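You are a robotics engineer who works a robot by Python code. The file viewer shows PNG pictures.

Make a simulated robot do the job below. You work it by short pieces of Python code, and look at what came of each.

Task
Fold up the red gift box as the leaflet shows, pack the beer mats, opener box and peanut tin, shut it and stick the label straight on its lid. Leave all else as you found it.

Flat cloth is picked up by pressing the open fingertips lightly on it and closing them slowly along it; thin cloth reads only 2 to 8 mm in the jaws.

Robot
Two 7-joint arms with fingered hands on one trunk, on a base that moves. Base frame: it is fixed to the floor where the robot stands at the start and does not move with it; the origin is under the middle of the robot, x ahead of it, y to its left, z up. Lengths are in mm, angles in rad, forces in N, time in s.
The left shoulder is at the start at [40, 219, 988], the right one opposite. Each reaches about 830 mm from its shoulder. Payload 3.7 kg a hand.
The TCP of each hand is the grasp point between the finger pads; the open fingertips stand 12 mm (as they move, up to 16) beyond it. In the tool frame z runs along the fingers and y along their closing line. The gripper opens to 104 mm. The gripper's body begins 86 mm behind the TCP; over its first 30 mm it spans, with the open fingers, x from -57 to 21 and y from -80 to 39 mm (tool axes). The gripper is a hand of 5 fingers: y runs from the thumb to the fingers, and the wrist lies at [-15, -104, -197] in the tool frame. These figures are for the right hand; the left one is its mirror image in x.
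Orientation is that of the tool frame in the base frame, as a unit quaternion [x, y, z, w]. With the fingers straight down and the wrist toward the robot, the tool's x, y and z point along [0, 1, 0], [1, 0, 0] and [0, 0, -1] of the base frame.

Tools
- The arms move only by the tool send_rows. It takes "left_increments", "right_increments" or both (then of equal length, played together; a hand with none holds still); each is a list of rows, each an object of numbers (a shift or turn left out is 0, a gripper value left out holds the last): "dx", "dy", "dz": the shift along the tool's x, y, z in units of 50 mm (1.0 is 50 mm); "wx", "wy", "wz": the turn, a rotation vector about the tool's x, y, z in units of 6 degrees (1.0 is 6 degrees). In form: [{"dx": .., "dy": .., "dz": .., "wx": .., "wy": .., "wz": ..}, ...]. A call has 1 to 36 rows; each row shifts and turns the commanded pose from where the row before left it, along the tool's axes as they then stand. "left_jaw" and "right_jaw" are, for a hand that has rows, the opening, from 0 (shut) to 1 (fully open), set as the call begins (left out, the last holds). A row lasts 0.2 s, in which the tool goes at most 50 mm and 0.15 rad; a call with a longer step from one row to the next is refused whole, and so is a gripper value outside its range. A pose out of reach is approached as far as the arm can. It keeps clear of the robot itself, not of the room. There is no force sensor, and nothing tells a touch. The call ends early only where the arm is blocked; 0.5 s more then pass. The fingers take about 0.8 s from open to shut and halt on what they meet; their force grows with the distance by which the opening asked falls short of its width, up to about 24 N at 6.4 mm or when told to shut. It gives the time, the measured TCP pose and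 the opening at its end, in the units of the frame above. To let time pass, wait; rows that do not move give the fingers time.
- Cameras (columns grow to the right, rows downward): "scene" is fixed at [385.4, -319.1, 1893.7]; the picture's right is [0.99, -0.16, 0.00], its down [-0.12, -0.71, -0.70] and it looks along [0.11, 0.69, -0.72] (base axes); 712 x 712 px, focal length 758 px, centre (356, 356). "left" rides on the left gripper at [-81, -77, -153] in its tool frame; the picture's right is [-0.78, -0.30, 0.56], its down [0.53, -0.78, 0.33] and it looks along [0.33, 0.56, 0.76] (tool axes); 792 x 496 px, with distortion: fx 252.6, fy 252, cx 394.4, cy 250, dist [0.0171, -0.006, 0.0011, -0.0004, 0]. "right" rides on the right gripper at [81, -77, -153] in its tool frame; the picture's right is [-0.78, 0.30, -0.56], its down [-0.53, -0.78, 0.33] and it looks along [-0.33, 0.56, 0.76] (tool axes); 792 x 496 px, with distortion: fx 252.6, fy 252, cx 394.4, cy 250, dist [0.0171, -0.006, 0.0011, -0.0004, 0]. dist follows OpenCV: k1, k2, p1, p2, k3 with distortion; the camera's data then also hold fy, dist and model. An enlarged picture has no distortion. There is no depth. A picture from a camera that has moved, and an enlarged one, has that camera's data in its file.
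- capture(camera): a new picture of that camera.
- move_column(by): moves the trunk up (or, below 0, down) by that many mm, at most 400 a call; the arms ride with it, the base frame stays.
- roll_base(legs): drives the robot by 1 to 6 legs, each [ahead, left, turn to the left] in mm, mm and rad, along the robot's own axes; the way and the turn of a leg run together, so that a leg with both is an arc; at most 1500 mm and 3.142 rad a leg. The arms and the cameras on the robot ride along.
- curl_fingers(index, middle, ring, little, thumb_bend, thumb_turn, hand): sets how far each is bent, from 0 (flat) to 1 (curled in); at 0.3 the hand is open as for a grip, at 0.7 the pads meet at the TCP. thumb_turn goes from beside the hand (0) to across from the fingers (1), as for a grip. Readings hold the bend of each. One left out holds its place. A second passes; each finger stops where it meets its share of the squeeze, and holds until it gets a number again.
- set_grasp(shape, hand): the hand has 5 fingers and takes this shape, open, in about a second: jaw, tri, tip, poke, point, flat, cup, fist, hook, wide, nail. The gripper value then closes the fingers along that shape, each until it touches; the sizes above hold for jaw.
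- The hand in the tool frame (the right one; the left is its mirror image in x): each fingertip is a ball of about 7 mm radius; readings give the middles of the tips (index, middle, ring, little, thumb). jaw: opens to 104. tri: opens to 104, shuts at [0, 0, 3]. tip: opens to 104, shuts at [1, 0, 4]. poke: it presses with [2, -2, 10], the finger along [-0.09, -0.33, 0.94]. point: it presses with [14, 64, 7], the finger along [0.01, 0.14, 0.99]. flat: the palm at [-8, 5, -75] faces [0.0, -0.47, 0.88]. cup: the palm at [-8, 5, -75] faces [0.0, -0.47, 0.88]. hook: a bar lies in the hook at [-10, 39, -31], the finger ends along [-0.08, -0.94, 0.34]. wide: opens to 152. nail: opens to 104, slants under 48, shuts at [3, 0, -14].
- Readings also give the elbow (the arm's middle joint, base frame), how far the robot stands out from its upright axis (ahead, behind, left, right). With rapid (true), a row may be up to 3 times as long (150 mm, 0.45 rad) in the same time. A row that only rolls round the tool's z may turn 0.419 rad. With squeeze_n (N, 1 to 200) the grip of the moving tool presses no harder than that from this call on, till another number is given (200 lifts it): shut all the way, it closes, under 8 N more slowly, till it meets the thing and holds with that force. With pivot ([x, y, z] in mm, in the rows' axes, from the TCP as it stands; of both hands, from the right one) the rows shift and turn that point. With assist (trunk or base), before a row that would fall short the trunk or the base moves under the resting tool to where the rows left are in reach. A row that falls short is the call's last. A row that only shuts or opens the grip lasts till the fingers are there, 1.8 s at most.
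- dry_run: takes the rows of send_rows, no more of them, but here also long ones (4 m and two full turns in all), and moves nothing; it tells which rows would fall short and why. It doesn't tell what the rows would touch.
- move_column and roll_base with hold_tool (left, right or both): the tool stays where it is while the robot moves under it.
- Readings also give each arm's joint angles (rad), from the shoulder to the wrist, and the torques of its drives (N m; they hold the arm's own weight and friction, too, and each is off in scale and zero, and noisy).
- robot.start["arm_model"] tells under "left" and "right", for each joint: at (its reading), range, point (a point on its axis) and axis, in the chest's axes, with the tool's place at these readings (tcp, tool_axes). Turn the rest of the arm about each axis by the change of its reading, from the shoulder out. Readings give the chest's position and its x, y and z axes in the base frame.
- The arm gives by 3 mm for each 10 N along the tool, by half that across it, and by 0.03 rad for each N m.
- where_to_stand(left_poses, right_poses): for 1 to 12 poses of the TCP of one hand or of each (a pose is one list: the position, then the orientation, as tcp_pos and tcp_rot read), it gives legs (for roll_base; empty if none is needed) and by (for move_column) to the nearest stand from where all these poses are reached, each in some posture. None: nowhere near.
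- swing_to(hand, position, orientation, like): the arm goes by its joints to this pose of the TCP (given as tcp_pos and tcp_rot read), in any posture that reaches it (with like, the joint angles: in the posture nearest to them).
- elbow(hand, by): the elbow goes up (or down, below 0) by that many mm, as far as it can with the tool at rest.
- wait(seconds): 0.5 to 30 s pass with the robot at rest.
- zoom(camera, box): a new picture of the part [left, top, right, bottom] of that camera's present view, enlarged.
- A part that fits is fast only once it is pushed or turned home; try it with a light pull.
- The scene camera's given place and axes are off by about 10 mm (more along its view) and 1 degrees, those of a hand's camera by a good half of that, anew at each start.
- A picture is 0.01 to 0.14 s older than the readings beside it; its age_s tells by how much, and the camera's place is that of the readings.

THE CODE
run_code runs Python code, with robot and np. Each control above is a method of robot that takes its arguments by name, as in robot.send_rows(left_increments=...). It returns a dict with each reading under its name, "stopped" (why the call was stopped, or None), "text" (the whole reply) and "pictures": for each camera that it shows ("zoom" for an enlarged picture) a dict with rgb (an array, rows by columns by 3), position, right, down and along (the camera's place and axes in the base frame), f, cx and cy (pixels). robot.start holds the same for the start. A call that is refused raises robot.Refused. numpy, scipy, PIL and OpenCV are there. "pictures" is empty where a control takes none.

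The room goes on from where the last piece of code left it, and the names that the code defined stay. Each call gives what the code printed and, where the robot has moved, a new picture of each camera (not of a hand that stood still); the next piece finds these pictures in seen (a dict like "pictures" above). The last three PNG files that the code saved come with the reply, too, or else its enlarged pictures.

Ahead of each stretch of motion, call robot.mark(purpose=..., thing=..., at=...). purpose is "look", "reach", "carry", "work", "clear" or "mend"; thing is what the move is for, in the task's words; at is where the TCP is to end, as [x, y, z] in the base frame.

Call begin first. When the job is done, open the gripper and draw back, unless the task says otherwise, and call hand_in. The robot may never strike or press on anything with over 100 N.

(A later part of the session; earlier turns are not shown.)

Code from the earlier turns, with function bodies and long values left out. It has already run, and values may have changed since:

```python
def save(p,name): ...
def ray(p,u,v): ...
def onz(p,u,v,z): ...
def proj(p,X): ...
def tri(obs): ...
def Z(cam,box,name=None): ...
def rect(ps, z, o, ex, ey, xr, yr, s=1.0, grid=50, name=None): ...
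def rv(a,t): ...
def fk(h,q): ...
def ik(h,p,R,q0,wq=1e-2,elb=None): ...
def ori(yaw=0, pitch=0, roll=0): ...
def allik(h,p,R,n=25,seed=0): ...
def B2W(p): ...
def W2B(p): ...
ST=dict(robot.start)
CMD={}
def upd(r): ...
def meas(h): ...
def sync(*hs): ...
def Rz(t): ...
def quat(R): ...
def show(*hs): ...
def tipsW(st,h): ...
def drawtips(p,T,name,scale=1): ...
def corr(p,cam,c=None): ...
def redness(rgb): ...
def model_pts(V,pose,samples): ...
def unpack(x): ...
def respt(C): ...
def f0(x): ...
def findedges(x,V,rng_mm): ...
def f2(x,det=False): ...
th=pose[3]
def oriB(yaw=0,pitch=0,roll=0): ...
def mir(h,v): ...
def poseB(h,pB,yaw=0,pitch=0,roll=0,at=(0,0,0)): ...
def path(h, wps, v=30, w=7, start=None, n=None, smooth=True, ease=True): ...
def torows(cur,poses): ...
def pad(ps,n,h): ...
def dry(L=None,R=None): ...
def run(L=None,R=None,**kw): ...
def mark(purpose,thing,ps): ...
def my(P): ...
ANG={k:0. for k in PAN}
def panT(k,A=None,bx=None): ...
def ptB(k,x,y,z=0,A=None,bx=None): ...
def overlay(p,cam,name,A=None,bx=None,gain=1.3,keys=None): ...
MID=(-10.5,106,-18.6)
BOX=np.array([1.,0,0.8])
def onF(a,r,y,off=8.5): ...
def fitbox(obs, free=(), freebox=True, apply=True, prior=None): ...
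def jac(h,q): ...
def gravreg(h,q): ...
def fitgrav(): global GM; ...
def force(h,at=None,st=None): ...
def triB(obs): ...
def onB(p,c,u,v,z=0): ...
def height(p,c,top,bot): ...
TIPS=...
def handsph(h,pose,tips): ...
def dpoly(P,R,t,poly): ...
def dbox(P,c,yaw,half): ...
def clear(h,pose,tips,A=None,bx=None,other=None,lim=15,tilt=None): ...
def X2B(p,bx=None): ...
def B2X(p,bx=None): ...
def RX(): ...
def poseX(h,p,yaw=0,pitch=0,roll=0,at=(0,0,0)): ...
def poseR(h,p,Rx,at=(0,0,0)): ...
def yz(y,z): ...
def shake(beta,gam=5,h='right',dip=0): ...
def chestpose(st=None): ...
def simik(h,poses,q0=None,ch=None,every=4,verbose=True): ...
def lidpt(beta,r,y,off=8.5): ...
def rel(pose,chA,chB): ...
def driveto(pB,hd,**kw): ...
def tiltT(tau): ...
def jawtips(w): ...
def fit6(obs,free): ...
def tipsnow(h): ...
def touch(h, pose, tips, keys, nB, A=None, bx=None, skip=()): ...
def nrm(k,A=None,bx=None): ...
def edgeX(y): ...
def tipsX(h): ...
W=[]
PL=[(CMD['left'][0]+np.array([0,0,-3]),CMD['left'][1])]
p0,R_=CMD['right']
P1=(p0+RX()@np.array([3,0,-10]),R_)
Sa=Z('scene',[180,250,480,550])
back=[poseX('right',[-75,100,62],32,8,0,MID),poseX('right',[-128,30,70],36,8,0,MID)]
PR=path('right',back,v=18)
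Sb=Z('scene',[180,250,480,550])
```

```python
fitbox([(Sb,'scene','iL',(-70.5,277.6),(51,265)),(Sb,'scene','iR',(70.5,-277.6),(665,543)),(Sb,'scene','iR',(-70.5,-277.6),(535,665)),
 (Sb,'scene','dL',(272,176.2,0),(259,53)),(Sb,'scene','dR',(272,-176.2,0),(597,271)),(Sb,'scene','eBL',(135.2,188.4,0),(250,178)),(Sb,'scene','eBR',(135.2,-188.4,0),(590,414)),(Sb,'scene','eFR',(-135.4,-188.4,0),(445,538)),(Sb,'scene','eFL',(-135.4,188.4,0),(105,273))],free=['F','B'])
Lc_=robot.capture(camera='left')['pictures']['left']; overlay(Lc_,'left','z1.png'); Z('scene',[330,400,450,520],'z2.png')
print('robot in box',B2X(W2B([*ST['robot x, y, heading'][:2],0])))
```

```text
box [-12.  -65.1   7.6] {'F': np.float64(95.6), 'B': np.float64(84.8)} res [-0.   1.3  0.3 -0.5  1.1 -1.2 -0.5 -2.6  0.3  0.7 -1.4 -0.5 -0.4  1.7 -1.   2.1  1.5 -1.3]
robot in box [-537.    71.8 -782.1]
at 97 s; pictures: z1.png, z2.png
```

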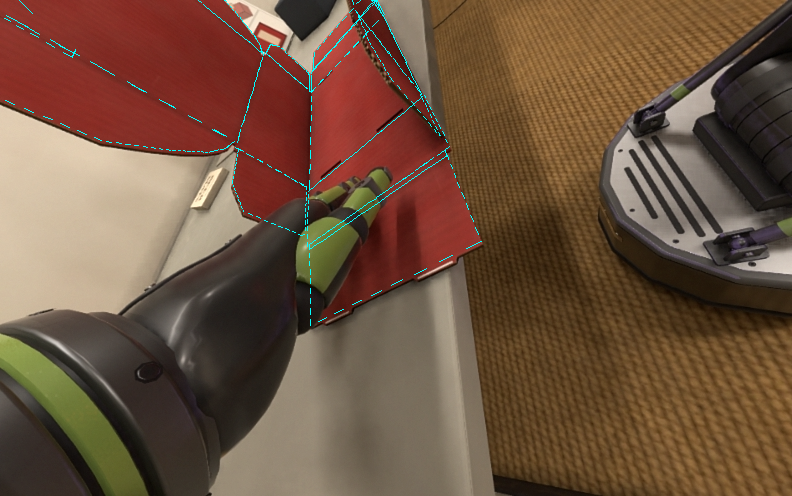

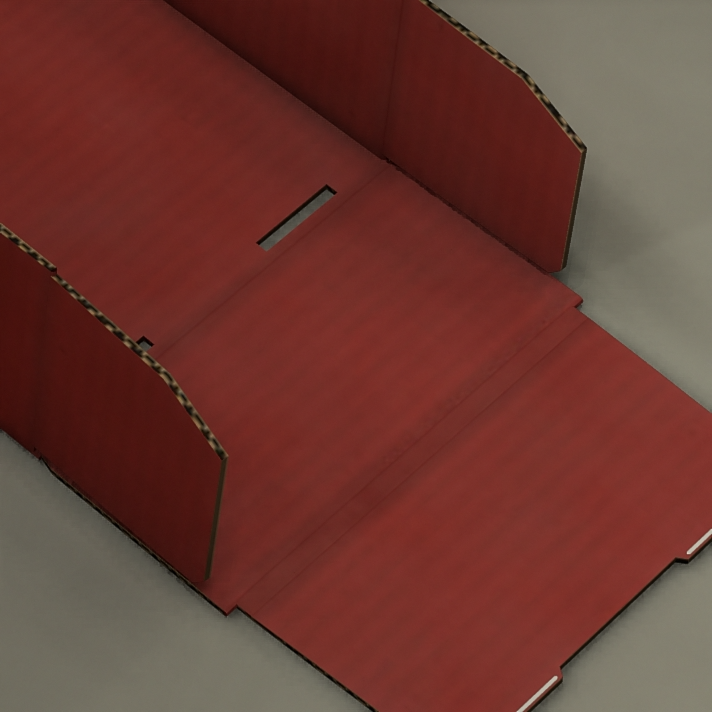

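```python
ANG.update(eBR=0,dR=0,lid=0)
BX2=np.array([-84,-68,-4.6])
def lead(h,k,xy,Rx,tips,A,bx=None,cand=(0,1,2,3),off=7.0):
    # pose in which the foremost fingertip touches the outer face of panel k at flat point xy
    bx=BOX if bx is None else bx
    R=Rz(th+np.radians(bx[2]))@Rx; n=Rz(th)@nrm(k,A,bx); T=TIPS[tips] if isinstance(tips,str) else tips
    ts=np.array([R@mir(h,T[i]) for i in cand]); d=ts@n; w=np.exp((d-d.max())/3); w/=w.sum(); t=w@ts; t=t+n*(d.max()-t@n)
    return B2W(ptB(k,xy[0],xy[1],-off-1,A,bx))-t,R
def earplan(h,k,spec,bx,hold):
    sg=1 if h=='left' else -1; W=[]; fx=-1 if k[1]=='F' else 1
    for a,lev,z,yw,pt in spec:
        A=dict(ANG);A[k]=a; A['F']=min(A['F'],92)
        p=lead(h,k,(fx*(76+z),sg*(116.5+lev)),ori(-sg*yw,pt),'flat',A,bx)
        p2,txt=touch(h,p,'flat',[k],nrm(k,A,bx),A,bx)
        if float(txt.split('s=')[1])<-2: p=(p2[0]+Rz(th)@nrm(k,A,bx)*1.5,p2[1])
        print(a,txt,'|',clear(h,p,'flat',A,bx,lim=10,other=hold),'| hold:',clear(*hold,A,bx,lim=12)); W.append(p)
    return W
def holdpose(h,bx,z,x=3,y=38): sg=1 if h=='left' else -1; return poseB(h,X2B([x,sg*y,z],bx),-sg*90+bx[2],0,0)
hold=('left',holdpose('left',BX2,11),'jaw')
WF=earplan('right','eFR',[(0,54,38,45,-5),(25,54,38,52,-5),(50,54,38,65,-6),(75,54,36,80,-8),(100,52,34,92,-10),(120,50,32,100,-10),(138,50,30,105,-10)],BX2,hold)
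print()
WB=earplan('right','eBR',[(0,56,36,100,-8),(25,56,36,98,-8),(50,55,36,90,-8),(75,54,34,78,-10),(100,52,32,66,-12),(120,50,30,58,-14),(138,50,28,52,-15)],BX2,hold)
simik('right',WF+WB,every=1);
```

```text
0 tip2 on eFR at [-110. -160.] s=-1 | eFR/tip2:-0 | hold: base/tip1:-2 table/tip1:-1
25 tip2 on eFR at [-115. -176.] s=-1 | eFR/tip2:-0 | hold: base/tip1:-2 table/tip1:-1
50 tip1 on eFR at [-111. -162.] s=-1 | eFR/tip1:-1 | hold: base/tip1:-2 table/tip1:-1
75 tip1 on eFR at [-111. -167.] s=-1 | eFR/tip1:-0 | hold: base/tip1:-2 table/tip1:-1
100 tip1 on eFR at [-110. -169.] s=-1 | eFR/tip1:-0 | hold: base/tip1:-2 table/tip1:-1
120 tip1 on eFR at [-107. -172.] s=-1 | eFR/tip1:-1 | hold: base/tip1:-2 table/tip1:-1
138 tip0 on eFR at [-107. -159.] s=-1 | F/thumb:9 eFR/tip0:-1 | hold: base/tip1:-2 table/tip1:-1

0 f0 on eBR at [ 125. -185.] s=-1 | eBR/f0:-1 | hold: base/tip1:-2 table/tip1:-1
25 tip0 on eBR at [ 112. -173.] s=-1 | eBR/tip0:-1 | hold: base/tip1:-2 table/tip1:-1
50 tip0 on eBR at [ 112. -175.] s=-1 | eBR/tip0:-1 | hold: base/tip1:-2 table/tip1:-1
75 tip1 on eBR at [ 109. -159.] s=-1 | eBR/tip1:-1 | hold: base/tip1:-2 table/tip1:-1
100 tip1 on eBR at [ 108. -166.] s=-1 | eBR/tip1:-0 | hold: base/tip1:-2 table/tip1:-1
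120 tip1 on eBR at [ 105. -167.] s=-1 | eBR/tip1:-1 | hold: base/tip1:-2 table/tip1:-1
138 tip1 on eBR at [ 102. -173.] s=-1 | eBR/tip1:-1 | hold: base/tip1:-2 table/tip1:-1
   0 [-0.08, 0.06, 0.1, 2.48, 0.54, -1.98, -0.54] e5.5 elb [-536. -307.   20.] wr [-326. -331.  224.]
   1 [0.03, 0.18, 0.15, 2.37, 0.71, -1.98, -0.59] e0.0 elb [-505. -348.   27.] wr [-294. -362.  230.]
   2 [0.2, 0.3, 0.08, 2.14, 0.88, -1.98, -0.72] e0.0 elb [-455. -387.   45.] wr [-232. -384.  235.]
   3 [0.4, 0.37, -0.07, 1.9, 0.98, -1.98, -0.9] e0.0 elb [-403. -409.   72.] wr [-165. -382.  240.]
   4 [0.55, 0.37, -0.23, 1.73, 1.02, -1.98, -1.04] e0.0 elb [-365. -409.   94.] wr [-118. -357.  245.]
   5 [0.63, 0.33, -0.3, 1.63, 1.03, -1.98, -1.15] e0.0 elb [-344. -399.  104.] wr [ -93. -336.  243.]
   6 [0.67, 0.29, -0.36, 1.56, 1.02, -1.97, -1.21] e0.0 elb [-330. -385.  110.] wr [ -77. -312.  239.]
   7 [1.06, 0.29, -0.37, 0.74, 0.98, -1.79, -1.61] e0.0 elb [-259. -392.  205.] wr [  31. -416.  239.]
   8 [0.93, 0.34, -0.33, 1.01, 1.01, -1.85, -1.47] e0.0 elb [-284. -406.  173.] wr [   1. -414.  241.]
   9 [0.76, 0.37, -0.25, 1.32, 1.01, -1.88, -1.23] e0.0 elb [-318. -414.  136.] wr [ -45. -405.  243.]
   10 [0.6, 0.36, -0.19, 1.64, 0.94, -1.9, -0.91] e0.0 elb [-353. -410.  103.] wr [-101. -376.  250.]
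   11 [0.51, 0.31, -0.2, 1.85, 0.81, -1.93, -0.63] e0.0 elb [-371. -391.   82.] wr [-141. -336.  255.]
   12 [0.49, 0.25, -0.25, 1.92, 0.69, -1.96, -0.45] e0.0 elb [-371. -371.   75.] wr [-154. -300.  259.]
   13 [0.49, 0.19, -0.31, 1.94, 0.58, -1.97, -0.33] e0.0 elb [-369. -352.   70.] wr [-159. -269.  257.]
at 97 s; pictures: none, as the robot has not moved
```

```python
WF=earplan('right','eFR',[(0,54,38,48,3),(25,54,38,54,2),(50,54,38,65,0),(75,54,36,80,-2),(100,52,34,92,-4),(120,50,32,98,-5),(136,50,30,100,-5)],BX2,hold)
preF=(WF[0][0]+Rz(th+np.radians(BX2[2]))@np.array([-22,-4,4]),WF[0][1])
PR=path('right',[poseB('right',[-185,-130,42],42,6,0,MID),preF],v=30)
Lup=holdpose('left',BOX,125,x=-4,y=95)
PL=path('left',[poseX('left',[18,176,70],-80,0,0,MID),Lup],v=32)
print([c for c in [clear('left',p,'flat',lim=14) for p in PL] if c],clear('left',Lup,'jaw',lim=30)); print([c for c in [clear('right',p,'flat',lim=14) for p in PR] if c])
PL2=path('left',[holdpose('left',BOX,60,y=45),(*holdpose('left',BOX,20),20),(*holdpose('left',BOX,5),5)],start=Lup,v=28)
print([c for c in [clear('left',p,'jaw',lim=12) for p in PL2] if c])
PL3=path('left',[holdpose('left',BX2,6)],start=PL2[-1],v=8,w=1.3)
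dry(PL+PL2+PL3,PR+path('right',WF,start=preF,v=9))
```

```text
0 tip2 on eFR at [-111. -157.] s=-1 | eFR/tip2:-1 | hold: base/tip1:-2 table/tip1:-1
25 tip2 on eFR at [-115. -175.] s=-1 | eFR/tip2:-0 | hold: base/tip1:-2 table/tip1:-1
50 tip1 on eFR at [-112. -163.] s=-1 | eFR/tip1:-1 | hold: base/tip1:-2 table/tip1:-1
75 tip1 on eFR at [-111. -168.] s=-1 | eFR/tip1:-1 | hold: base/tip1:-2 table/tip1:-1
100 tip1 on eFR at [-110. -169.] s=-1 | eFR/tip1:-0 | hold: base/tip1:-2 table/tip1:-1
120 tip1 on eFR at [-107. -173.] s=-1 | eFR/tip1:-1 | hold: base/tip1:-2 table/tip1:-1
136 tip0 on eFR at [-107. -160.] s=-1 | F/thumb:9 eFR/tip0:-1 | hold: base/tip1:-2 table/tip1:-1
['sL/tip1:-5 pL/f1:4 iL/f0:7 table/tip1:-3'] 
[]
['base/tip1:3 table/tip1:4', 'base/tip1:-4 table/tip1:-2', 'base/tip1:-8 table/tip1:-6', 'base/tip1:-8 table/tip1:-7']
left 30 every row is in reach
left fingertips at the last pose, as now bent (base frame): [[391.0, 509.0, 814.0], [415.0, 509.0, 808.0], [432.0, 526.0, 813.0], [444.0, 556.0, 825.0], [349.0, 533.0, 836.0]]
right 34 right hand would fall short: row 4, 5, 6 (row 4: joint 4 at its end (1 is at the shoulder); short by 15.0 mm and 0.0 rad; another posture of the arm reaches the last pose; with assist the robot looks for a place from which the rows are in reach)
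right fingertips at the last pose, as now bent (base frame): [[375.0, 468.0, 818.0], [388.0, 489.0, 811.0], [410.0, 496.0, 817.0], [441.0, 489.0, 830.0], [372.0, 421.0, 843.0]]
at 97 s; pictures: scene
```

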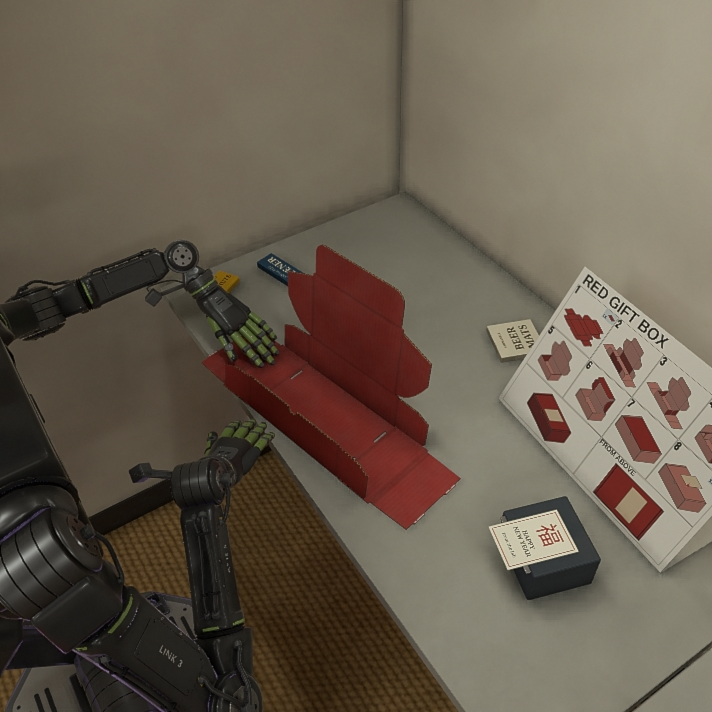

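```python
c,Rc=chestpose(); ch2=(c+np.array([0,0,70]),Rc)
WB=earplan('right','eBR',[(0,58,36,90,-3),(25,57,36,90,-3),(50,55,36,86,-4),(75,54,34,76,-6),(100,52,32,66,-8),(120,50,30,58,-10),(136,50,28,52,-11)],BX2,hold)
simik('right',[preF]+WF+WB,ch=ch2,every=1)
```

```text
0 f0 on eBR at [ 123. -188.] s=-3 | eBR/f0:-1 | hold: base/tip1:-2 table/tip1:-1
25 tip0 on eBR at [ 112. -174.] s=-1 | eBR/tip0:-1 | hold: base/tip1:-2 table/tip1:-1
50 tip0 on eBR at [ 112. -174.] s=-1 | eBR/tip0:-1 | hold: base/tip1:-2 table/tip1:-1
75 tip0 on eBR at [ 110. -182.] s=-1 | eBR/tip0:-1 | hold: base/tip1:-2 table/tip1:-1
100 tip1 on eBR at [ 108. -166.] s=-1 | eBR/tip1:-0 | hold: base/tip1:-2 table/tip1:-1
120 tip1 on eBR at [ 105. -167.] s=-1 | eBR/tip1:-1 | hold: base/tip1:-2 table/tip1:-1
136 tip1 on eBR at [ 102. -171.] s=-1 | eBR/tip1:-0 | hold: base/tip1:-2 table/tip1:-1
   0 [-0.05, 1.19, -0.75, 2.37, 0.52, -0.69, 0.3] e0.0 elb [-542. -576.  275.] wr [-367. -352.  202.]
   1 [0.04, 1.13, -0.77, 2.3, 0.6, -0.72, 0.24] e0.0 elb [-530. -569.  260.] wr [-345. -350.  198.]
   2 [0.19, 1.18, -0.8, 2.19, 0.96, -0.68, -0.08] e0.0 elb [-512. -577.  278.] wr [-304. -383.  205.]
   3 [0.37, 1.09, -0.8, 2.0, 1.31, -0.86, -0.52] e0.0 elb [-479. -566.  263.] wr [-241. -401.  214.]
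   4 [0.57, 0.92, -0.83, 1.76, 1.48, -1.11, -0.89] e0.0 elb [-427. -539.  243.] wr [-169. -402.  220.]
   5 [0.71, 0.78, -0.89, 1.58, 1.5, -1.28, -1.08] e0.0 elb [-381. -510.  235.] wr [-119. -379.  226.]
   6 [0.77, 0.69, -0.93, 1.51, 1.49, -1.34, -1.15] e0.0 elb [-357. -490.  233.] wr [ -97. -355.  227.]
   7 [0.8, 0.63, -0.95, 1.46, 1.47, -1.35, -1.16] e0.0 elb [-344. -475.  230.] wr [ -87. -334.  224.]
   8 [1.01, 0.49, -0.88, 0.76, 1.55, -1.41, -1.51] e0.0 elb [-289. -440.  264.] wr [   1. -440.  223.]
   9 [0.93, 0.58, -0.87, 0.99, 1.55, -1.39, -1.4] e0.0 elb [-315. -465.  253.] wr [ -25. -435.  225.]
   10 [0.84, 0.67, -0.87, 1.24, 1.52, -1.32, -1.19] e0.0 elb [-343. -487.  245.] wr [ -58. -418.  231.]
   11 [0.73, 0.77, -0.86, 1.56, 1.39, -1.22, -0.83] e0.0 elb [-377. -510.  239.] wr [-110. -388.  237.]
   12 [0.66, 0.79, -0.86, 1.77, 1.2, -1.19, -0.46] e0.0 elb [-392. -513.  230.] wr [-148. -349.  243.]
   13 [0.65, 0.74, -0.88, 1.85, 1.03, -1.24, -0.19] e0.0 elb [-386. -500.  219.] wr [-162. -312.  247.]
   14 [0.64, 0.68, -0.9, 1.88, 0.92, -1.29, -0.01] e0.0 elb [-379. -485.  209.] wr [-169. -283.  247.]
at 97 s; pictures: none, as the robot has not moved
```

```python
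robot.mark(purpose='reach',thing='red gift box',at=holdpose('left',BOX,5)[0].round(1).tolist())
upd(robot.move_column(by=70))
for h in CMD: CMD[h]=(CMD[h][0]+np.array([0,0,70.]),CMD[h][1])
show()
PR=path('right',[poseB('right',[-165,-130,62],42,6,0,MID),preF],v=30)
Lup=holdpose('left',BOX,115,x=-4,y=85)
PL=path('left',[Lup],v=25,w=4)
print([c for c in [clear('left',p,'flat',lim=14) for p in PL] if c],[c for c in [clear('right',p,'flat',lim=14) for p in PR] if c])
t_=robot.dry_run(right_increments=torows(CMD['right'],PR))['text']; print(t_[:200])
if t_.startswith('every row'):
    run(PL,PR); upd(robot.set_grasp(shape='jaw',hand='left'))
    PL2=path('left',[holdpose('left',BOX,60,y=45),(*holdpose('left',BOX,20),20),(*holdpose('left',BOX,5),5)],v=28)
    run(PL2,None); show(); force('left',at=(0,0,3))
```

```text
left tcpB [-50.2 211.5  36.9] err [-1.6  1.6 -0.5] rot err [ 0.1 -0.   0.1] w 0.0 bend [0.0, 0.0, 0.0, 0.01, 0.32, 0.0]
   q [0.534, 0.822, -0.438, 1.388, 1.491, -1.368, -1.145] elbowB [-347.2  368.2  224.1] tq [11.77, 7.82, 6.51, 4.03, 1.0, 0.28, 0.14]
   tipsB [[-39.4, 115.4, 61.5], [-14.9, 112.0, 55.2], [2.6, 123.0, 60.9], [21.2, 151.1, 73.0], [-77.1, 146.4, 83.3]]
right tcpB [-227.5 -111.9  106.4] err [ 0.1  1.6 -0.4] rot err [-0.  -0.1 -0.1] w 96.0 bend [0.01, 0.0, 0.0, 0.01, 0.7, 0.0]
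   q [0.33, 0.515, -0.81, 2.419, 0.445, -1.403, 0.325] elbowB [-436.9 -438.6  140.7] tq [8.93, 1.39, 3.44, 5.5, -0.1, 0.83, -0.13]
   tipsB [[-168.5, -40.2, 144.2], [-145.3, -51.0, 140.4], [-135.5, -71.9, 144.6], [-139.8, -105.2, 152.4], [-219.4, -48.9, 160.6]]
t 98.9 base [-37.2, 343.7, 0.42] chest [-35.8, 347.7, 1187.7]
[] []
every row is in reach
right fingertips at the last pose, as now bent (base frame): [[301.0, 388.0, 824.0], [326.0, 391.0, 818.0], [345.0, 377.0, 824.0], [358.0, 347.0, 834.0], [261.0, 358.0, 844.0]]
left tcpB [-14.2 -25.9  11.4] err [-0.1  1.1  6.4] rot err [-1.  -0.5  0.1] w 103.5 bend [0.3, 0.31, 0.3, 0.3, 0.3, 0.97]
   q [0.75, 0.337, -0.709, 1.211, 1.204, -1.244, -0.946] elbowB [-272.8  224.7  194.2] tq [9.93, 1.03, 2.78, 2.81, -0.16, 0.16, 0.03]
   tipsB [[-11.5, -85.5, 9.7], [4.0, -82.0, 8.5], [21.1, -81.2, 12.8], [36.3, -76.2, 31.7], [-21.8, 33.6, 8.6]]
right tcpB [-295.7 -262.    11.1] err [-1.5  0.3  0.2] rot err [-0.3 -0.2 -0.1] w 96.0 bend [0.01, 0.0, 0.0, 0.01, 0.7, 0.0]
   q [-0.145, 1.143, -0.632, 2.375, 0.552, -0.73, 0.234] elbowB [-555.2 -567.7  261.9] tq [5.19, 7.5, 3.46, 4.96, 0.04, 0.76, -0.2]
   tipsB [[-235.2, -187.6, 40.6], [-212.2, -198.4, 36.0], [-202.0, -219.0, 40.9], [-205.4, -251.8, 51.0], [-285.0, -195.6, 60.6]]
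t 105.1 base [-37.2, 343.8, 0.42] chest [-35.6, 343.5, 1189.1]
left pushes with (B) [  0.2  -0.3 -10.2] resid [-0.7 -0.4  0.6  0.4 -0.2  0.   0.1]
at 105 s; pictures: scene, right, left
```

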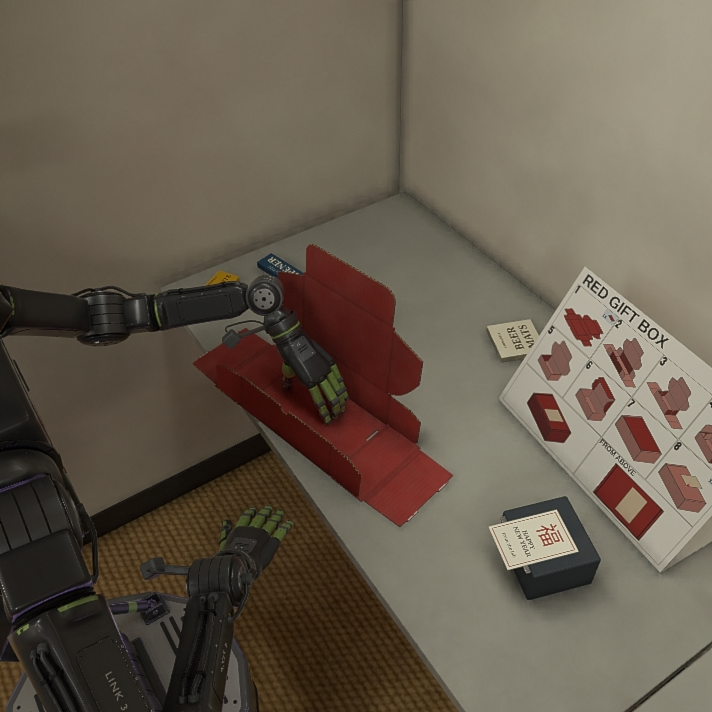

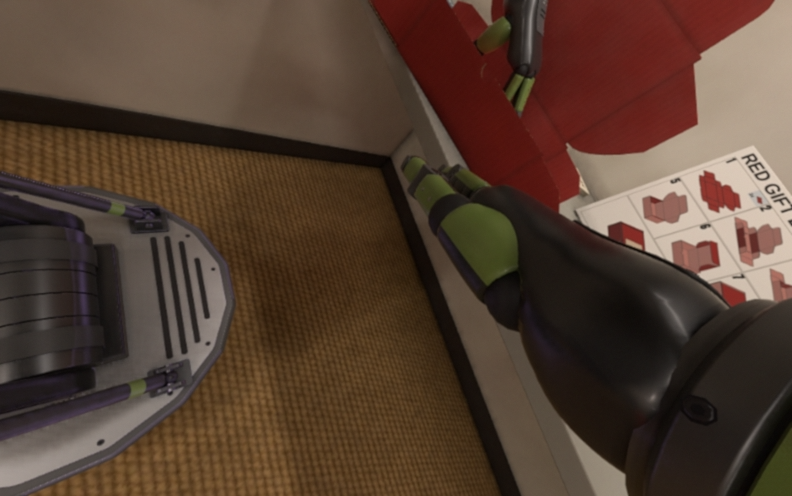

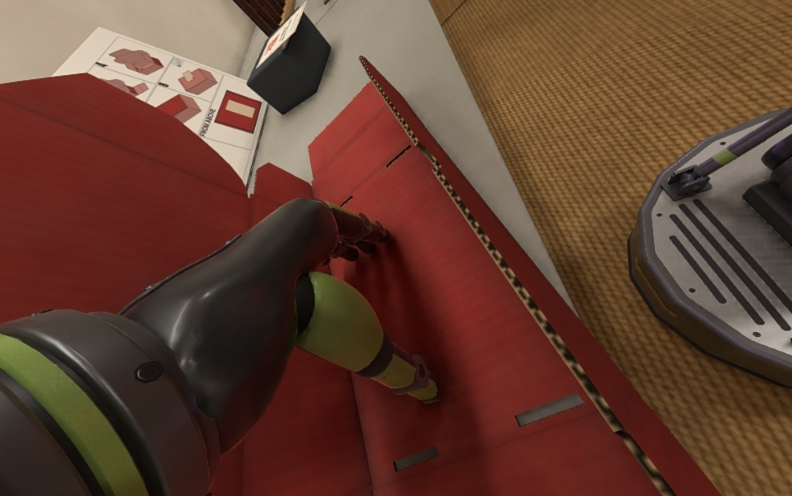

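```python
Sa=Z('scene',[180,230,480,530]); overlay(Sa,'scene','z1.png'); overlay(seen['left'],'left','z2.png')
```

```text
at 105 s; pictures: z1.png, z2.png
```

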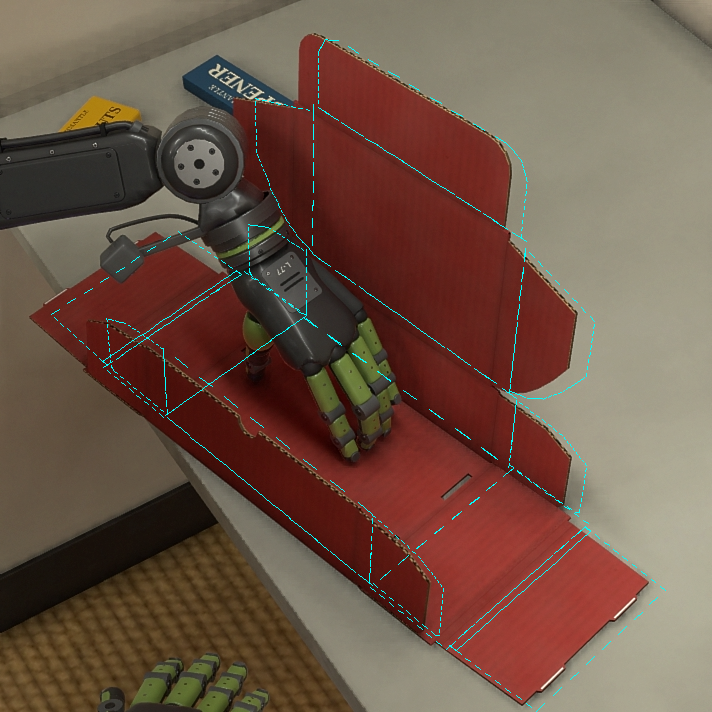

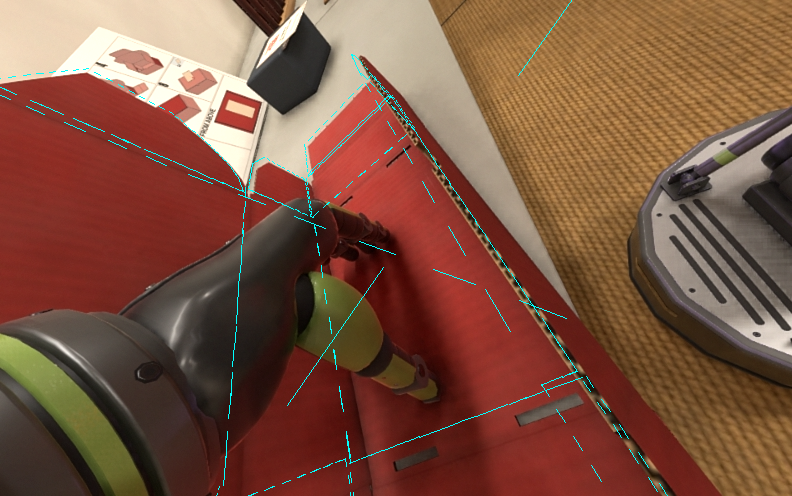

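```python
Lc_=seen['left']
fitbox([(Sa,'scene','iL',(-70.5,277.6),(29,317)),(Sa,'scene','iR',(70.5,-277.6),(648,581)),(Sa,'scene','iR',(-70.5,-277.6),(522,705)),(Sa,'scene','dL',(272,176.2,0),(235,100)),(Sa,'scene','dR',(272,-176.2,0),(576,313)),(Sa,'scene','eBR',(135.2,-188.4,0),(571,457)),(Sa,'scene','eFR',(-135.4,-188.4,0),(429,580)),(Sa,'scene','eFL',(-135.4,188.4,0),(87,322)),
 (Lc_,'left','base',(-40.5,113.3),(549,409)),(Lc_,'left','base',(40.5,113.3),(415,459)),(Lc_,'left','base',(-40.5,-113.3),(398,157))],free=['F','B'])
def carry(pose,bA,bB):
    Rr=Rz(np.radians(bB[2]-bA[2])); return B2W(X2B(B2X(W2B(pose[0]),bA),bB)),Rr@pose[1]
BX2=np.array([-84,-62,-4.6]); BXo=BOX+(BX2-BOX)*1.1
PL=path('left',[carry(CMD['left'],BOX,BXo)],v=7,w=1.2)
print(clear('right',meas('right'),'flat',bx=BXo,lim=30),len(PL))
mark('carry','red gift box',PL); run(PL,None); show('left')
BOX[:]=BX2; Sa=Z('scene',[170,240,470,540]); overlay(Sa,'scene','z1.png')
```

```text
box [-24.1 -53.7   9.1] {'F': np.float64(98.7), 'B': np.float64(83.3)} res [-2.   1.  -0.8  0.1 -0.5 -0.6 -1.5 -2.7  0.5 -0.8 -2.4  0.9  0.3  1.2 -0.4 -1.6 -2.5 -1.  -1.7 -1.1 -1.4 -0.7]
eFR/tip2:17 14
left tcpB [-71.  -39.5  11.1] err [2.4 0.1 6.1] rot err [-1.4 -0.5  0.8] w 103.6 bend [0.3, 0.31, 0.3, 0.3, 0.3, 0.97]
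   q [0.695, 0.368, -0.749, 1.363, 1.271, -1.342, -1.059] elbowB [-285.7  236.4  183.1] tq [8.22, 0.4, 1.28, 2.38, 0.11, -0.99, 0.09]
   tipsB [[-83.2, -97.9, 9.6], [-67.9, -98.1, 8.5], [-50.6, -101.9, 12.9], [-34.7, -100.7, 31.8], [-63.6, 20.0, 8.1]]
t 108.4 base [-37.2, 343.8, 0.42] chest [-36.0, 345.2, 1187.6]
at 108 s; pictures: scene, left, z1.png
```

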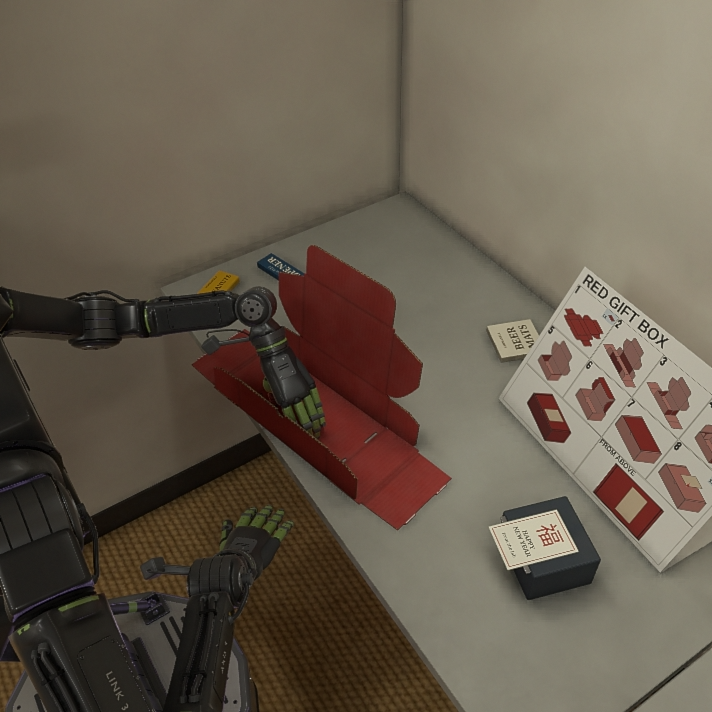

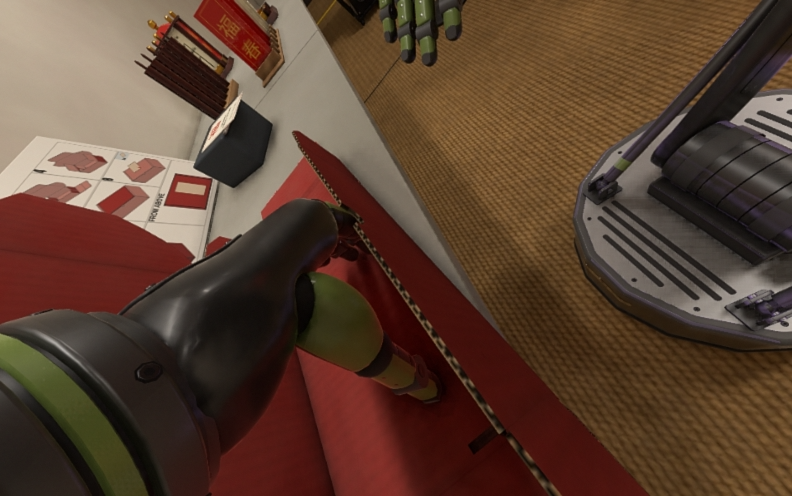

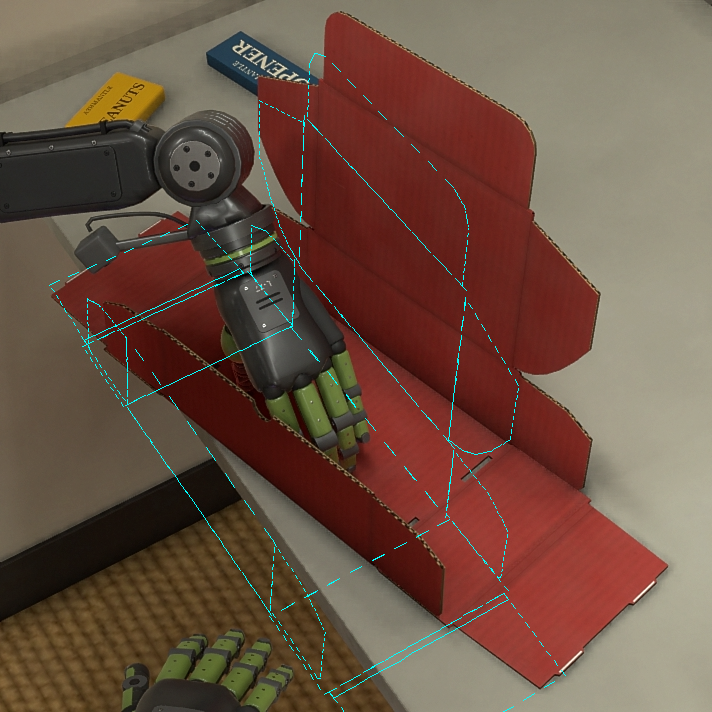

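```python
BOX[:]=[-26,-54,8.5]; ANG['F']=92
fitbox([(Sa,'scene','iL',(-70.5,277.6),(51,295)),(Sa,'scene','iR',(70.5,-277.6),(668,565)),(Sa,'scene','iR',(-70.5,-277.6),(541,687)),(Sa,'scene','dL',(272,176.2,0),(260,78)),(Sa,'scene','dR',(272,-176.2,0),(599,293)),(Sa,'scene','eBR',(135.2,-188.4,0),(591,439)),(Sa,'scene','eFR',(-135.4,-188.4,0),(445,568)),(Sa,'scene','eFL',(-135.4,188.4,0),(104,305))],free=['F','B'])
print(tipsX('left'))
for ro in(18,-18):
    p=poseB('left',X2B([-63,12,25]),-88+BOX[2],0,ro); P,r,nm=handsph('left',p,'jaw'); print(ro,B2X(P[[i for i,a in enumerate(nm) if a=='wrist'][-1]]),clear('left',p,'jaw',lim=12))
    p2,txt=touch('left',p,'jaw',['F'],-nrm('F')); print(txt)
```

```text
box [-27.  -56.8   8.6] {'F': np.float64(92.4), 'B': np.float64(83.2)} res [-0.1  1.1  0.9 -0.4  0.6  0.2 -1.1 -2.   0.9  0.5 -0.2  1.1 -0.6  0.7 -0.2 -2. ]
[[-61.7 -32.3   9.6]
 [-46.6 -34.8   8.5]
 [-30.1 -41.   12.9]
 [-14.1 -42.2  31.8]
 [-24.8  81.4   8.1]]
18 [-113.2  114.3  217. ] base/tip0:11 F/thumb:-10
thumb on F at [-168.   47.] s=-35
-18 [  8.5 118.6 207.7] base/tip2:7 F/tip0:-1 table/tip2:9
tip0 on F at [-99. -47.] s=-1
at 108 s; pictures: none, as the robot has not moved
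```

```python
def pullpose(bx,x=-63,z=22): return poseB('left',X2B([x,22,z],bx),-88+bx[2],0,-18)
BX2=np.array([-84,-62,-4.6])
P0=poseX('left',[-47,24,22],-98,0,-8)
PL=path('left',[(CMD['left'][0]+np.array([0,0,13]),CMD['left'][1]),P0,pullpose(BOX,-60)],v=8,w=4,ease=False)
print([clear('left',p,'jaw',lim=4) for p in PL])
PL2=path('left',[pullpose(BX2)],start=PL[-1],v=7,w=1.4)
dry(PL+PL2)
mark('carry','red gift box',PL2); run(PL+PL2,None); show('left')
BOX[:]=BX2; Sa=Z('scene',[170,240,470,540]); overlay(Sa,'scene','z1.png')
```

```text
['base/tip1:1 F/f0:-3 table/tip1:3', 'F/f0:-1', 'F/f0:2', 'F/f0:4', '', '', 'F/tip0:4', 'base/tip2:4 F/tip0:2']
left 19 every row is in reach
left fingertips at the last pose, as now bent (base frame): [[327.0, 510.0, 804.0], [340.0, 518.0, 798.0], [357.0, 524.0, 796.0], [374.0, 535.0, 810.0], [280.0, 620.0, 803.0]]
left tcpB [-146.5  -34.8   21.4] err [-1.5  0.2 -0.6] rot err [ 0.1 -0.4 -0.1] w 103.8 bend [0.3, 0.3, 0.3, 0.3, 0.3, 0.97]
   q [0.639, 0.394, -0.737, 1.468, 1.365, -1.518, -0.775] elbowB [-298.5  244.4  177.8] tq [12.15, 0.95, 5.34, 4.58, 1.03, 0.2, 0.02]
   tipsB [[-155.3, -93.9, 20.2], [-140.1, -94.9, 13.5], [-123.1, -95.6, 13.1], [-102.2, -94.0, 26.2], [-144.5, 24.7, 19.5]]
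t 112.6 base [-37.2, 343.7, 0.42] chest [-35.5, 345.1, 1187.6]
at 113 s; pictures: scene, left, z1.png
```

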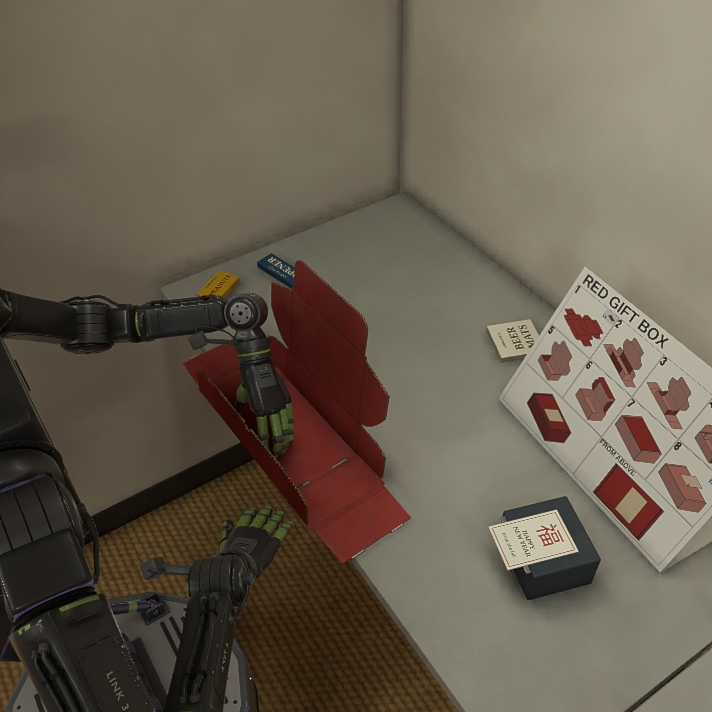

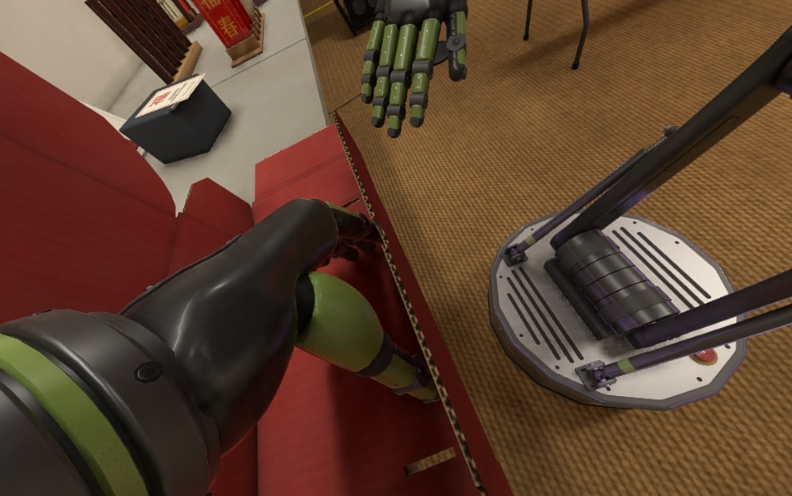

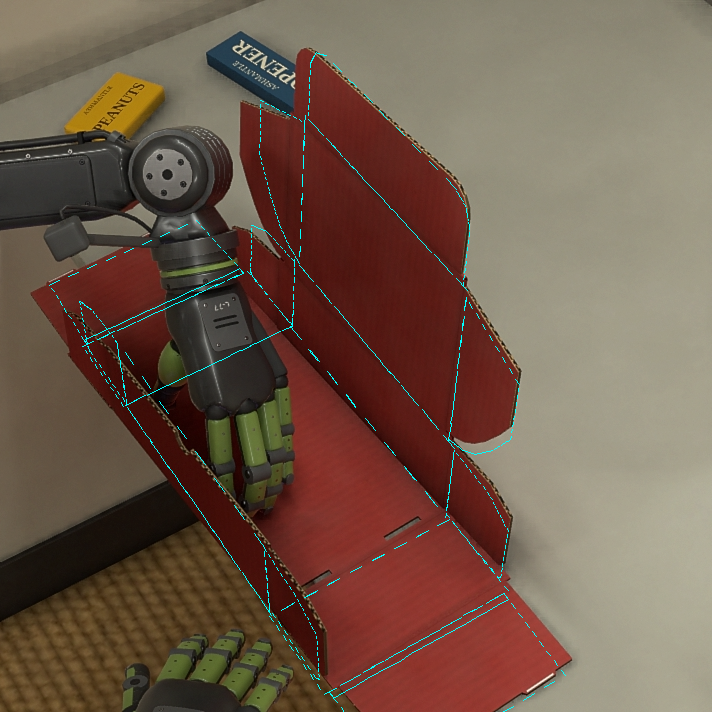

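```python
Sb=Z('scene',[280,440,420,580],'z1.png')
fitbox([(Sa,'scene','iL',(-70.5,277.6),(31,292)),(Sa,'scene','iR',(70.5,-277.6),(571,660)),(Sa,'scene','dL',(272,176.2,0),(243,101)),(Sa,'scene','dR',(272,-176.2,0),(520,372)),(Sa,'scene','eBR',(135.2,-188.4,0),(511,515)),(Sa,'scene','eFR',(-135.4,-188.4,0),(325,625)),(Sa,'scene','eFL',(-135.4,188.4,0),(70,313)),(Sa,'scene','base',(40.5,-113.3),(403,527))],free=['F','B'])
for k,xy in[('iL',(-70.5,277)),('iR',(-70.5,-277)),('base',(-76,0))]:
    p=ptB(k,*xy); print(k,p,'overhang',edgeX(p[1])-p[0])
hold=('left',holdpose('left',BOX,11,x=6,y=36),'jaw')
WF=earplan('right','eFR',[(0,54,38,48,3),(25,54,38,54,2),(50,54,38,65,0),(75,54,36,80,-2),(100,52,34,92,-4),(120,50,32,98,-5),(137,50,30,100,-5)],BOX,hold)
```

```text
box [-86.3 -57.8  -1.6] {'F': np.float64(93.8), 'B': np.float64(82.9)} res [ 0.2  0.4  0.9 -1.1 -0.3 -1.   0.3 -0.5 -0.7  2.3  1.8  3.1 -2.2 -4.8 -0.   0.5]
iL [-149.2  221.     0.9] overhang 52.854472200385445
iR [-164.4 -332.8    0.9] overhang 23.814258526176758
base [-162.3  -55.7    0.9] overhang 43.844399847147
0 tip2 on eFR at [-111. -157.] s=-1 | eFR/tip2:-0 | hold: base/tip1:-2 table/tip1:-1
25 tip2 on eFR at [-115. -175.] s=-1 | eFR/tip2:-0 | hold: base/tip1:-2 table/tip1:-1
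50 tip1 on eFR at [-112. -163.] s=-1 | eFR/tip1:-1 | hold: base/tip1:-2 table/tip1:-1
75 tip1 on eFR at [-111. -168.] s=-1 | eFR/tip1:-1 | hold: base/tip1:-2 table/tip1:-1
100 tip1 on eFR at [-110. -169.] s=-1 | eFR/tip1:-0 | hold: base/tip1:-2 table/tip1:-1
120 tip1 on eFR at [-107. -173.] s=-1 | eFR/tip1:-0 | hold: base/tip1:-2 table/tip1:-1
137 tip0 on eFR at [-107. -161.] s=-1 | F/thumb:8 eFR/tip0:-1 | hold: base/tip1:-2 table/tip1:-1
at 113 s; pictures: z1.png
```

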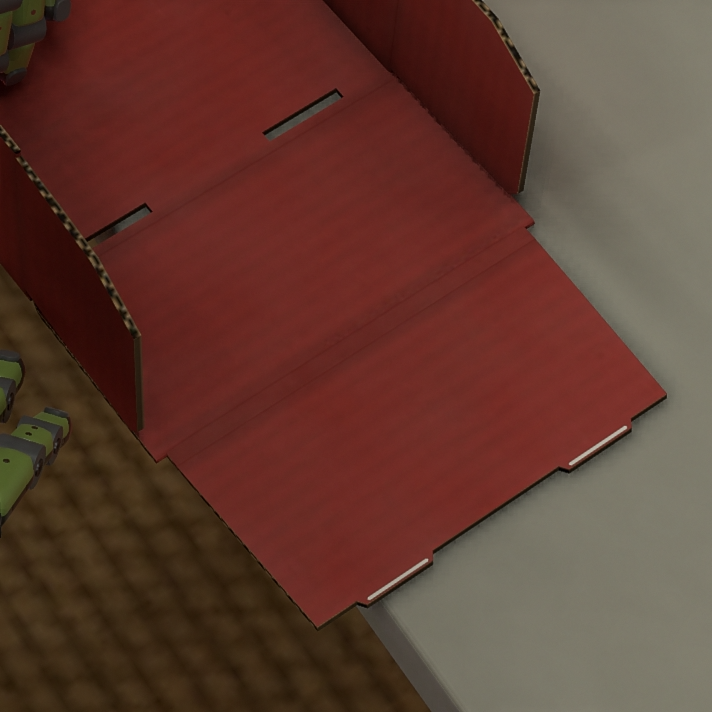

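```python
fitbox([(Sb,'scene','iR',(70.5,-277.6),(667,395)),(Sb,'scene','iR',(-70.5,-277.6),(318,627)),(Sa,'scene','iL',(-70.5,277.6),(31,292)),(Sb,'scene','base',(40.5,-113.3),(303,114)),(Sb,'scene','eFR',(-135.4,-188.4,0),(138,333)),(Sb,'scene','eBR',(135.2,-188.4,0),(538,91))],free=['F','B'])
import io,contextlib
def quiet(f,*a,**k):
    with contextlib.redirect_stdout(io.StringIO()): return f(*a,**k)
SPF=[(0,54,38,48,3),(25,54,38,54,2),(50,54,38,65,0),(75,54,36,80,-2),(100,52,34,92,-4),(120,50,32,98,-5),(138,50,30,100,-5)]
WF=quiet(earplan,'right','eFR',SPF,BOX,hold)
PL=path('left',[holdpose('left',BOX,24,x=4,y=36),(*holdpose('left',BOX,1,x=6,y=36),6)],v=18,w=5)
PR0=path('right',[(WF[0][0]+RX()@np.array([-5,0,0]),WF[0][1])],v=8)
mark('reach','red gift box',PR0); run(PL,PR0); F=force('left',at=(0,0,3))
PR=path('right',WF,v=8,w=4)
if F[2]<-11:
    mark('work','red gift box',PR); run(None,PR); ANG['eFR']=135
show(); force('left',at=(0,0,3)); force('right')
Sa=Z('scene',[230,340,450,560]); overlay(Sa,'scene','z1.png')
```

```text
box [-86.4 -57.8  -1.6] {'F': np.float64(92.5), 'B': np.float64(80.8)} res [-0.2 -0.3 -0.4 -0.2  0.2  0.4  0.3 -0.1  0.2  0.3 -0.  -0. ]
left pushes with (B) [  1.2  -1.1 -18.5] resid [-0.4 -0.7  0.4  0.4 -0.3 -0.   0.1]
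left tcpB [-76.5 -20.5  10.5] err [3.  1.5 9.5] rot err [-1.1 -0.5  0.2] w 92.9 bend [0.31, 0.3, 0.3, 0.3, 0.38, 0.97]
   q [0.641, 0.422, -0.712, 1.447, 1.239, -1.318, -0.976] elbowB [-298.5  254.6  178.3] tq [3.71, 0.53, -0.52, 1.43, 0.21, -0.87, 0.05]
   tipsB [[-82.7, -78.3, 9.1], [-67.7, -79.7, 7.4], [-50.4, -80.7, 12.0], [-34.6, -78.1, 30.9], [-76.6, 34.6, 7.8]]
right tcpB [-107.5 -235.5   25.3] err [-4.5  2.4  7.4] rot err [ 2.7 -1.   2.4] w 96.0 bend [0.01, 0.0, 0.0, 0.01, 0.7, 0.0]
   q [0.812, 0.593, -0.937, 1.428, 1.513, -1.388, -1.264] elbowB [-335.8 -464.3  227.2] tq [13.19, 2.1, 4.72, 0.56, -1.52, 2.26, 0.67]
   tipsB [[-138.4, -142.3, 45.4], [-116.7, -129.1, 40.4], [-96.9, -129.6, 49.4], [-68.7, -150.6, 59.2], [-159.3, -186.5, 68.7]]
t 121.5 base [-37.2, 343.7, 0.42] chest [-37.9, 343.6, 1187.4]
left pushes with (B) [ -4.5  -2.5 -17.9] resid [-0.6 -0.5  0.5  0.3 -0.1 -0.1 -0. ]
right pushes with (B) [  9.6   4.2 -11.7] resid [ 0.4 -0.3 -0.   0.1 -0.1 -0.1  0. ]
at 122 s; pictures: scene, right, left, z1.png
```

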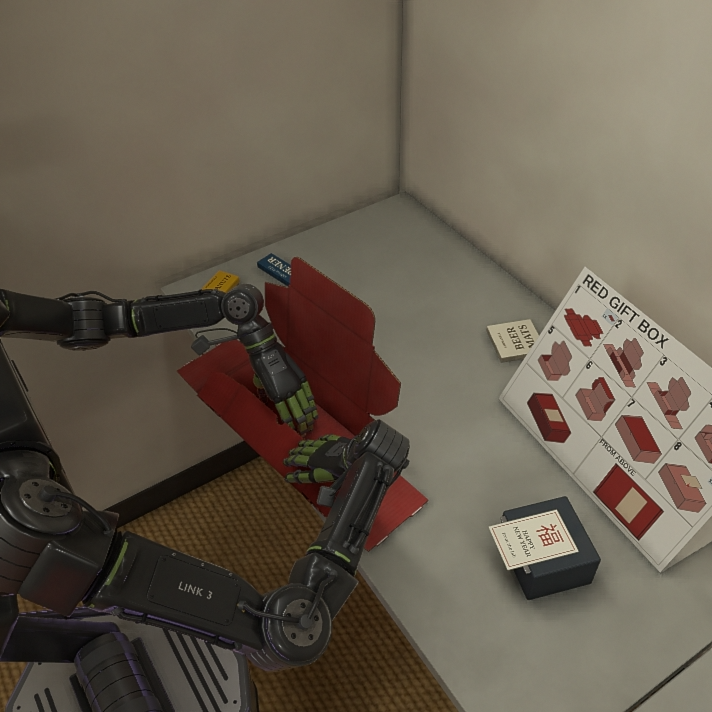

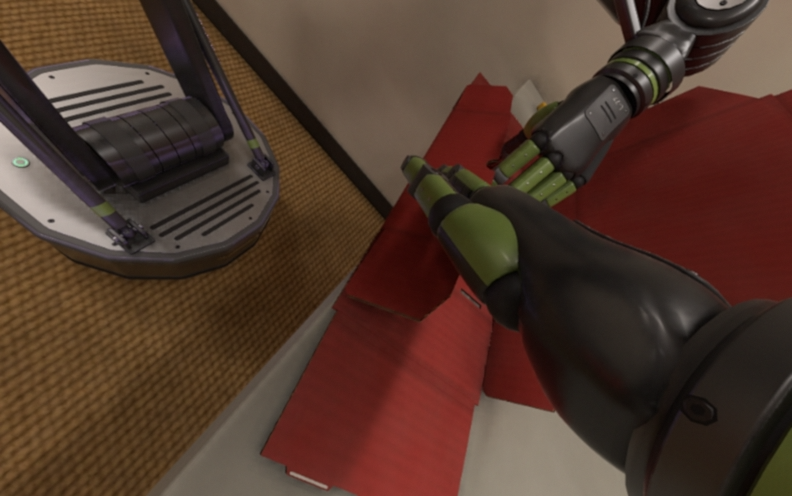

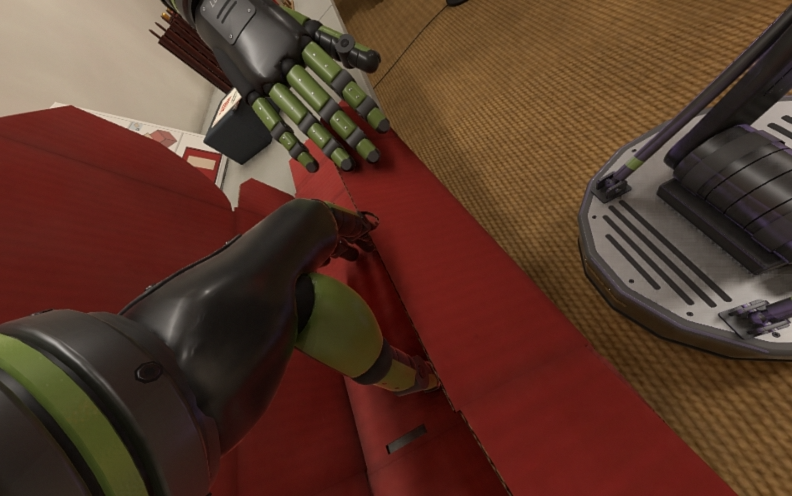

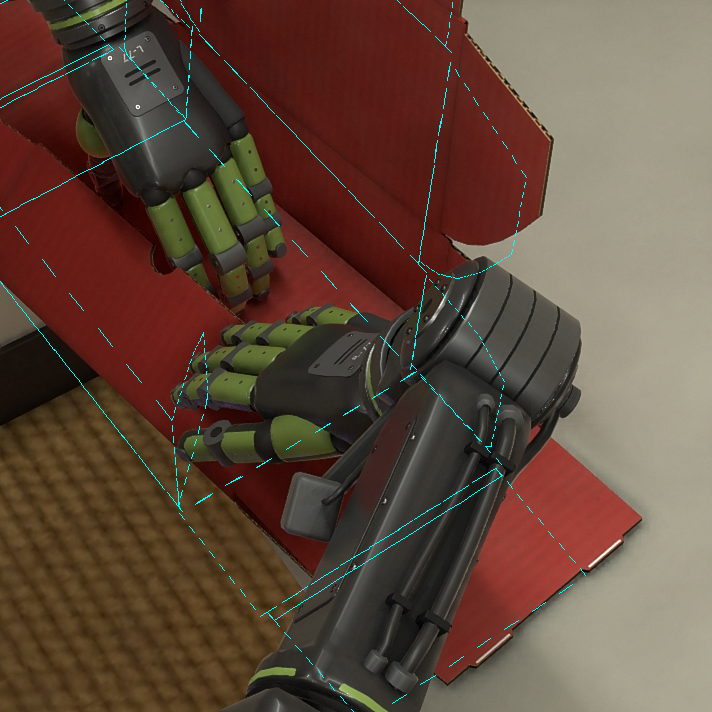

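```python
BOX[:]=[-72,-55,6]
PR=path('right',[poseX('right',[-80,-105,62],85,-2,0,MID),poseX('right',[-128,-160,50],45,2,0,MID)],v=20,w=7)
mark('mend','red gift box',PR); run(None,PR); show()
ANG.update(eFR=0,F=95)
Sa=Z('scene',[170,250,470,550]); overlay(Sa,'scene','z1.png')
```

```text
left tcpB [-74.6 -23.4  11.1] err [ 4.9 -1.5 10.1] rot err [-1.6 -1.   0.8] w 92.9 bend [0.3, 0.3, 0.3, 0.3, 0.38, 0.97]
   q [0.628, 0.426, -0.709, 1.454, 1.232, -1.299, -0.97] elbowB [-303.   254.3  179.1] tq [3.24, 1.65, -0.73, 1.27, -0.3, -1.35, -0.17]
   tipsB [[-81.4, -83.1, 9.5], [-64.0, -83.2, 8.8], [-47.9, -83.4, 13.3], [-32.3, -80.5, 32.3], [-75.1, 32.2, 8.0]]
right tcpB [-257.7 -301.8   28.3] err [-0.7  0.9  0.6] rot err [-0.1 -0.1  0. ] w 96.0 bend [0.01, 0.0, 0.0, 0.01, 0.7, 0.0]
   q [0.127, 1.278, -0.737, 2.234, 1.051, -0.639, -0.152] elbowB [-524.9 -587.6  306. ] tq [6.57, 8.81, 4.97, 4.14, 0.1, 0.77, -0.12]
   tipsB [[-207.4, -219.6, 56.2], [-183.2, -227.3, 51.4], [-171.0, -247.8, 56.0], [-169.1, -279.0, 66.8], [-255.4, -234.0, 77.0]]
t 124.6 base [-37.2, 343.8, 0.42] chest [-35.7, 344.9, 1191.0]
at 125 s; pictures: scene, right, z1.png
```

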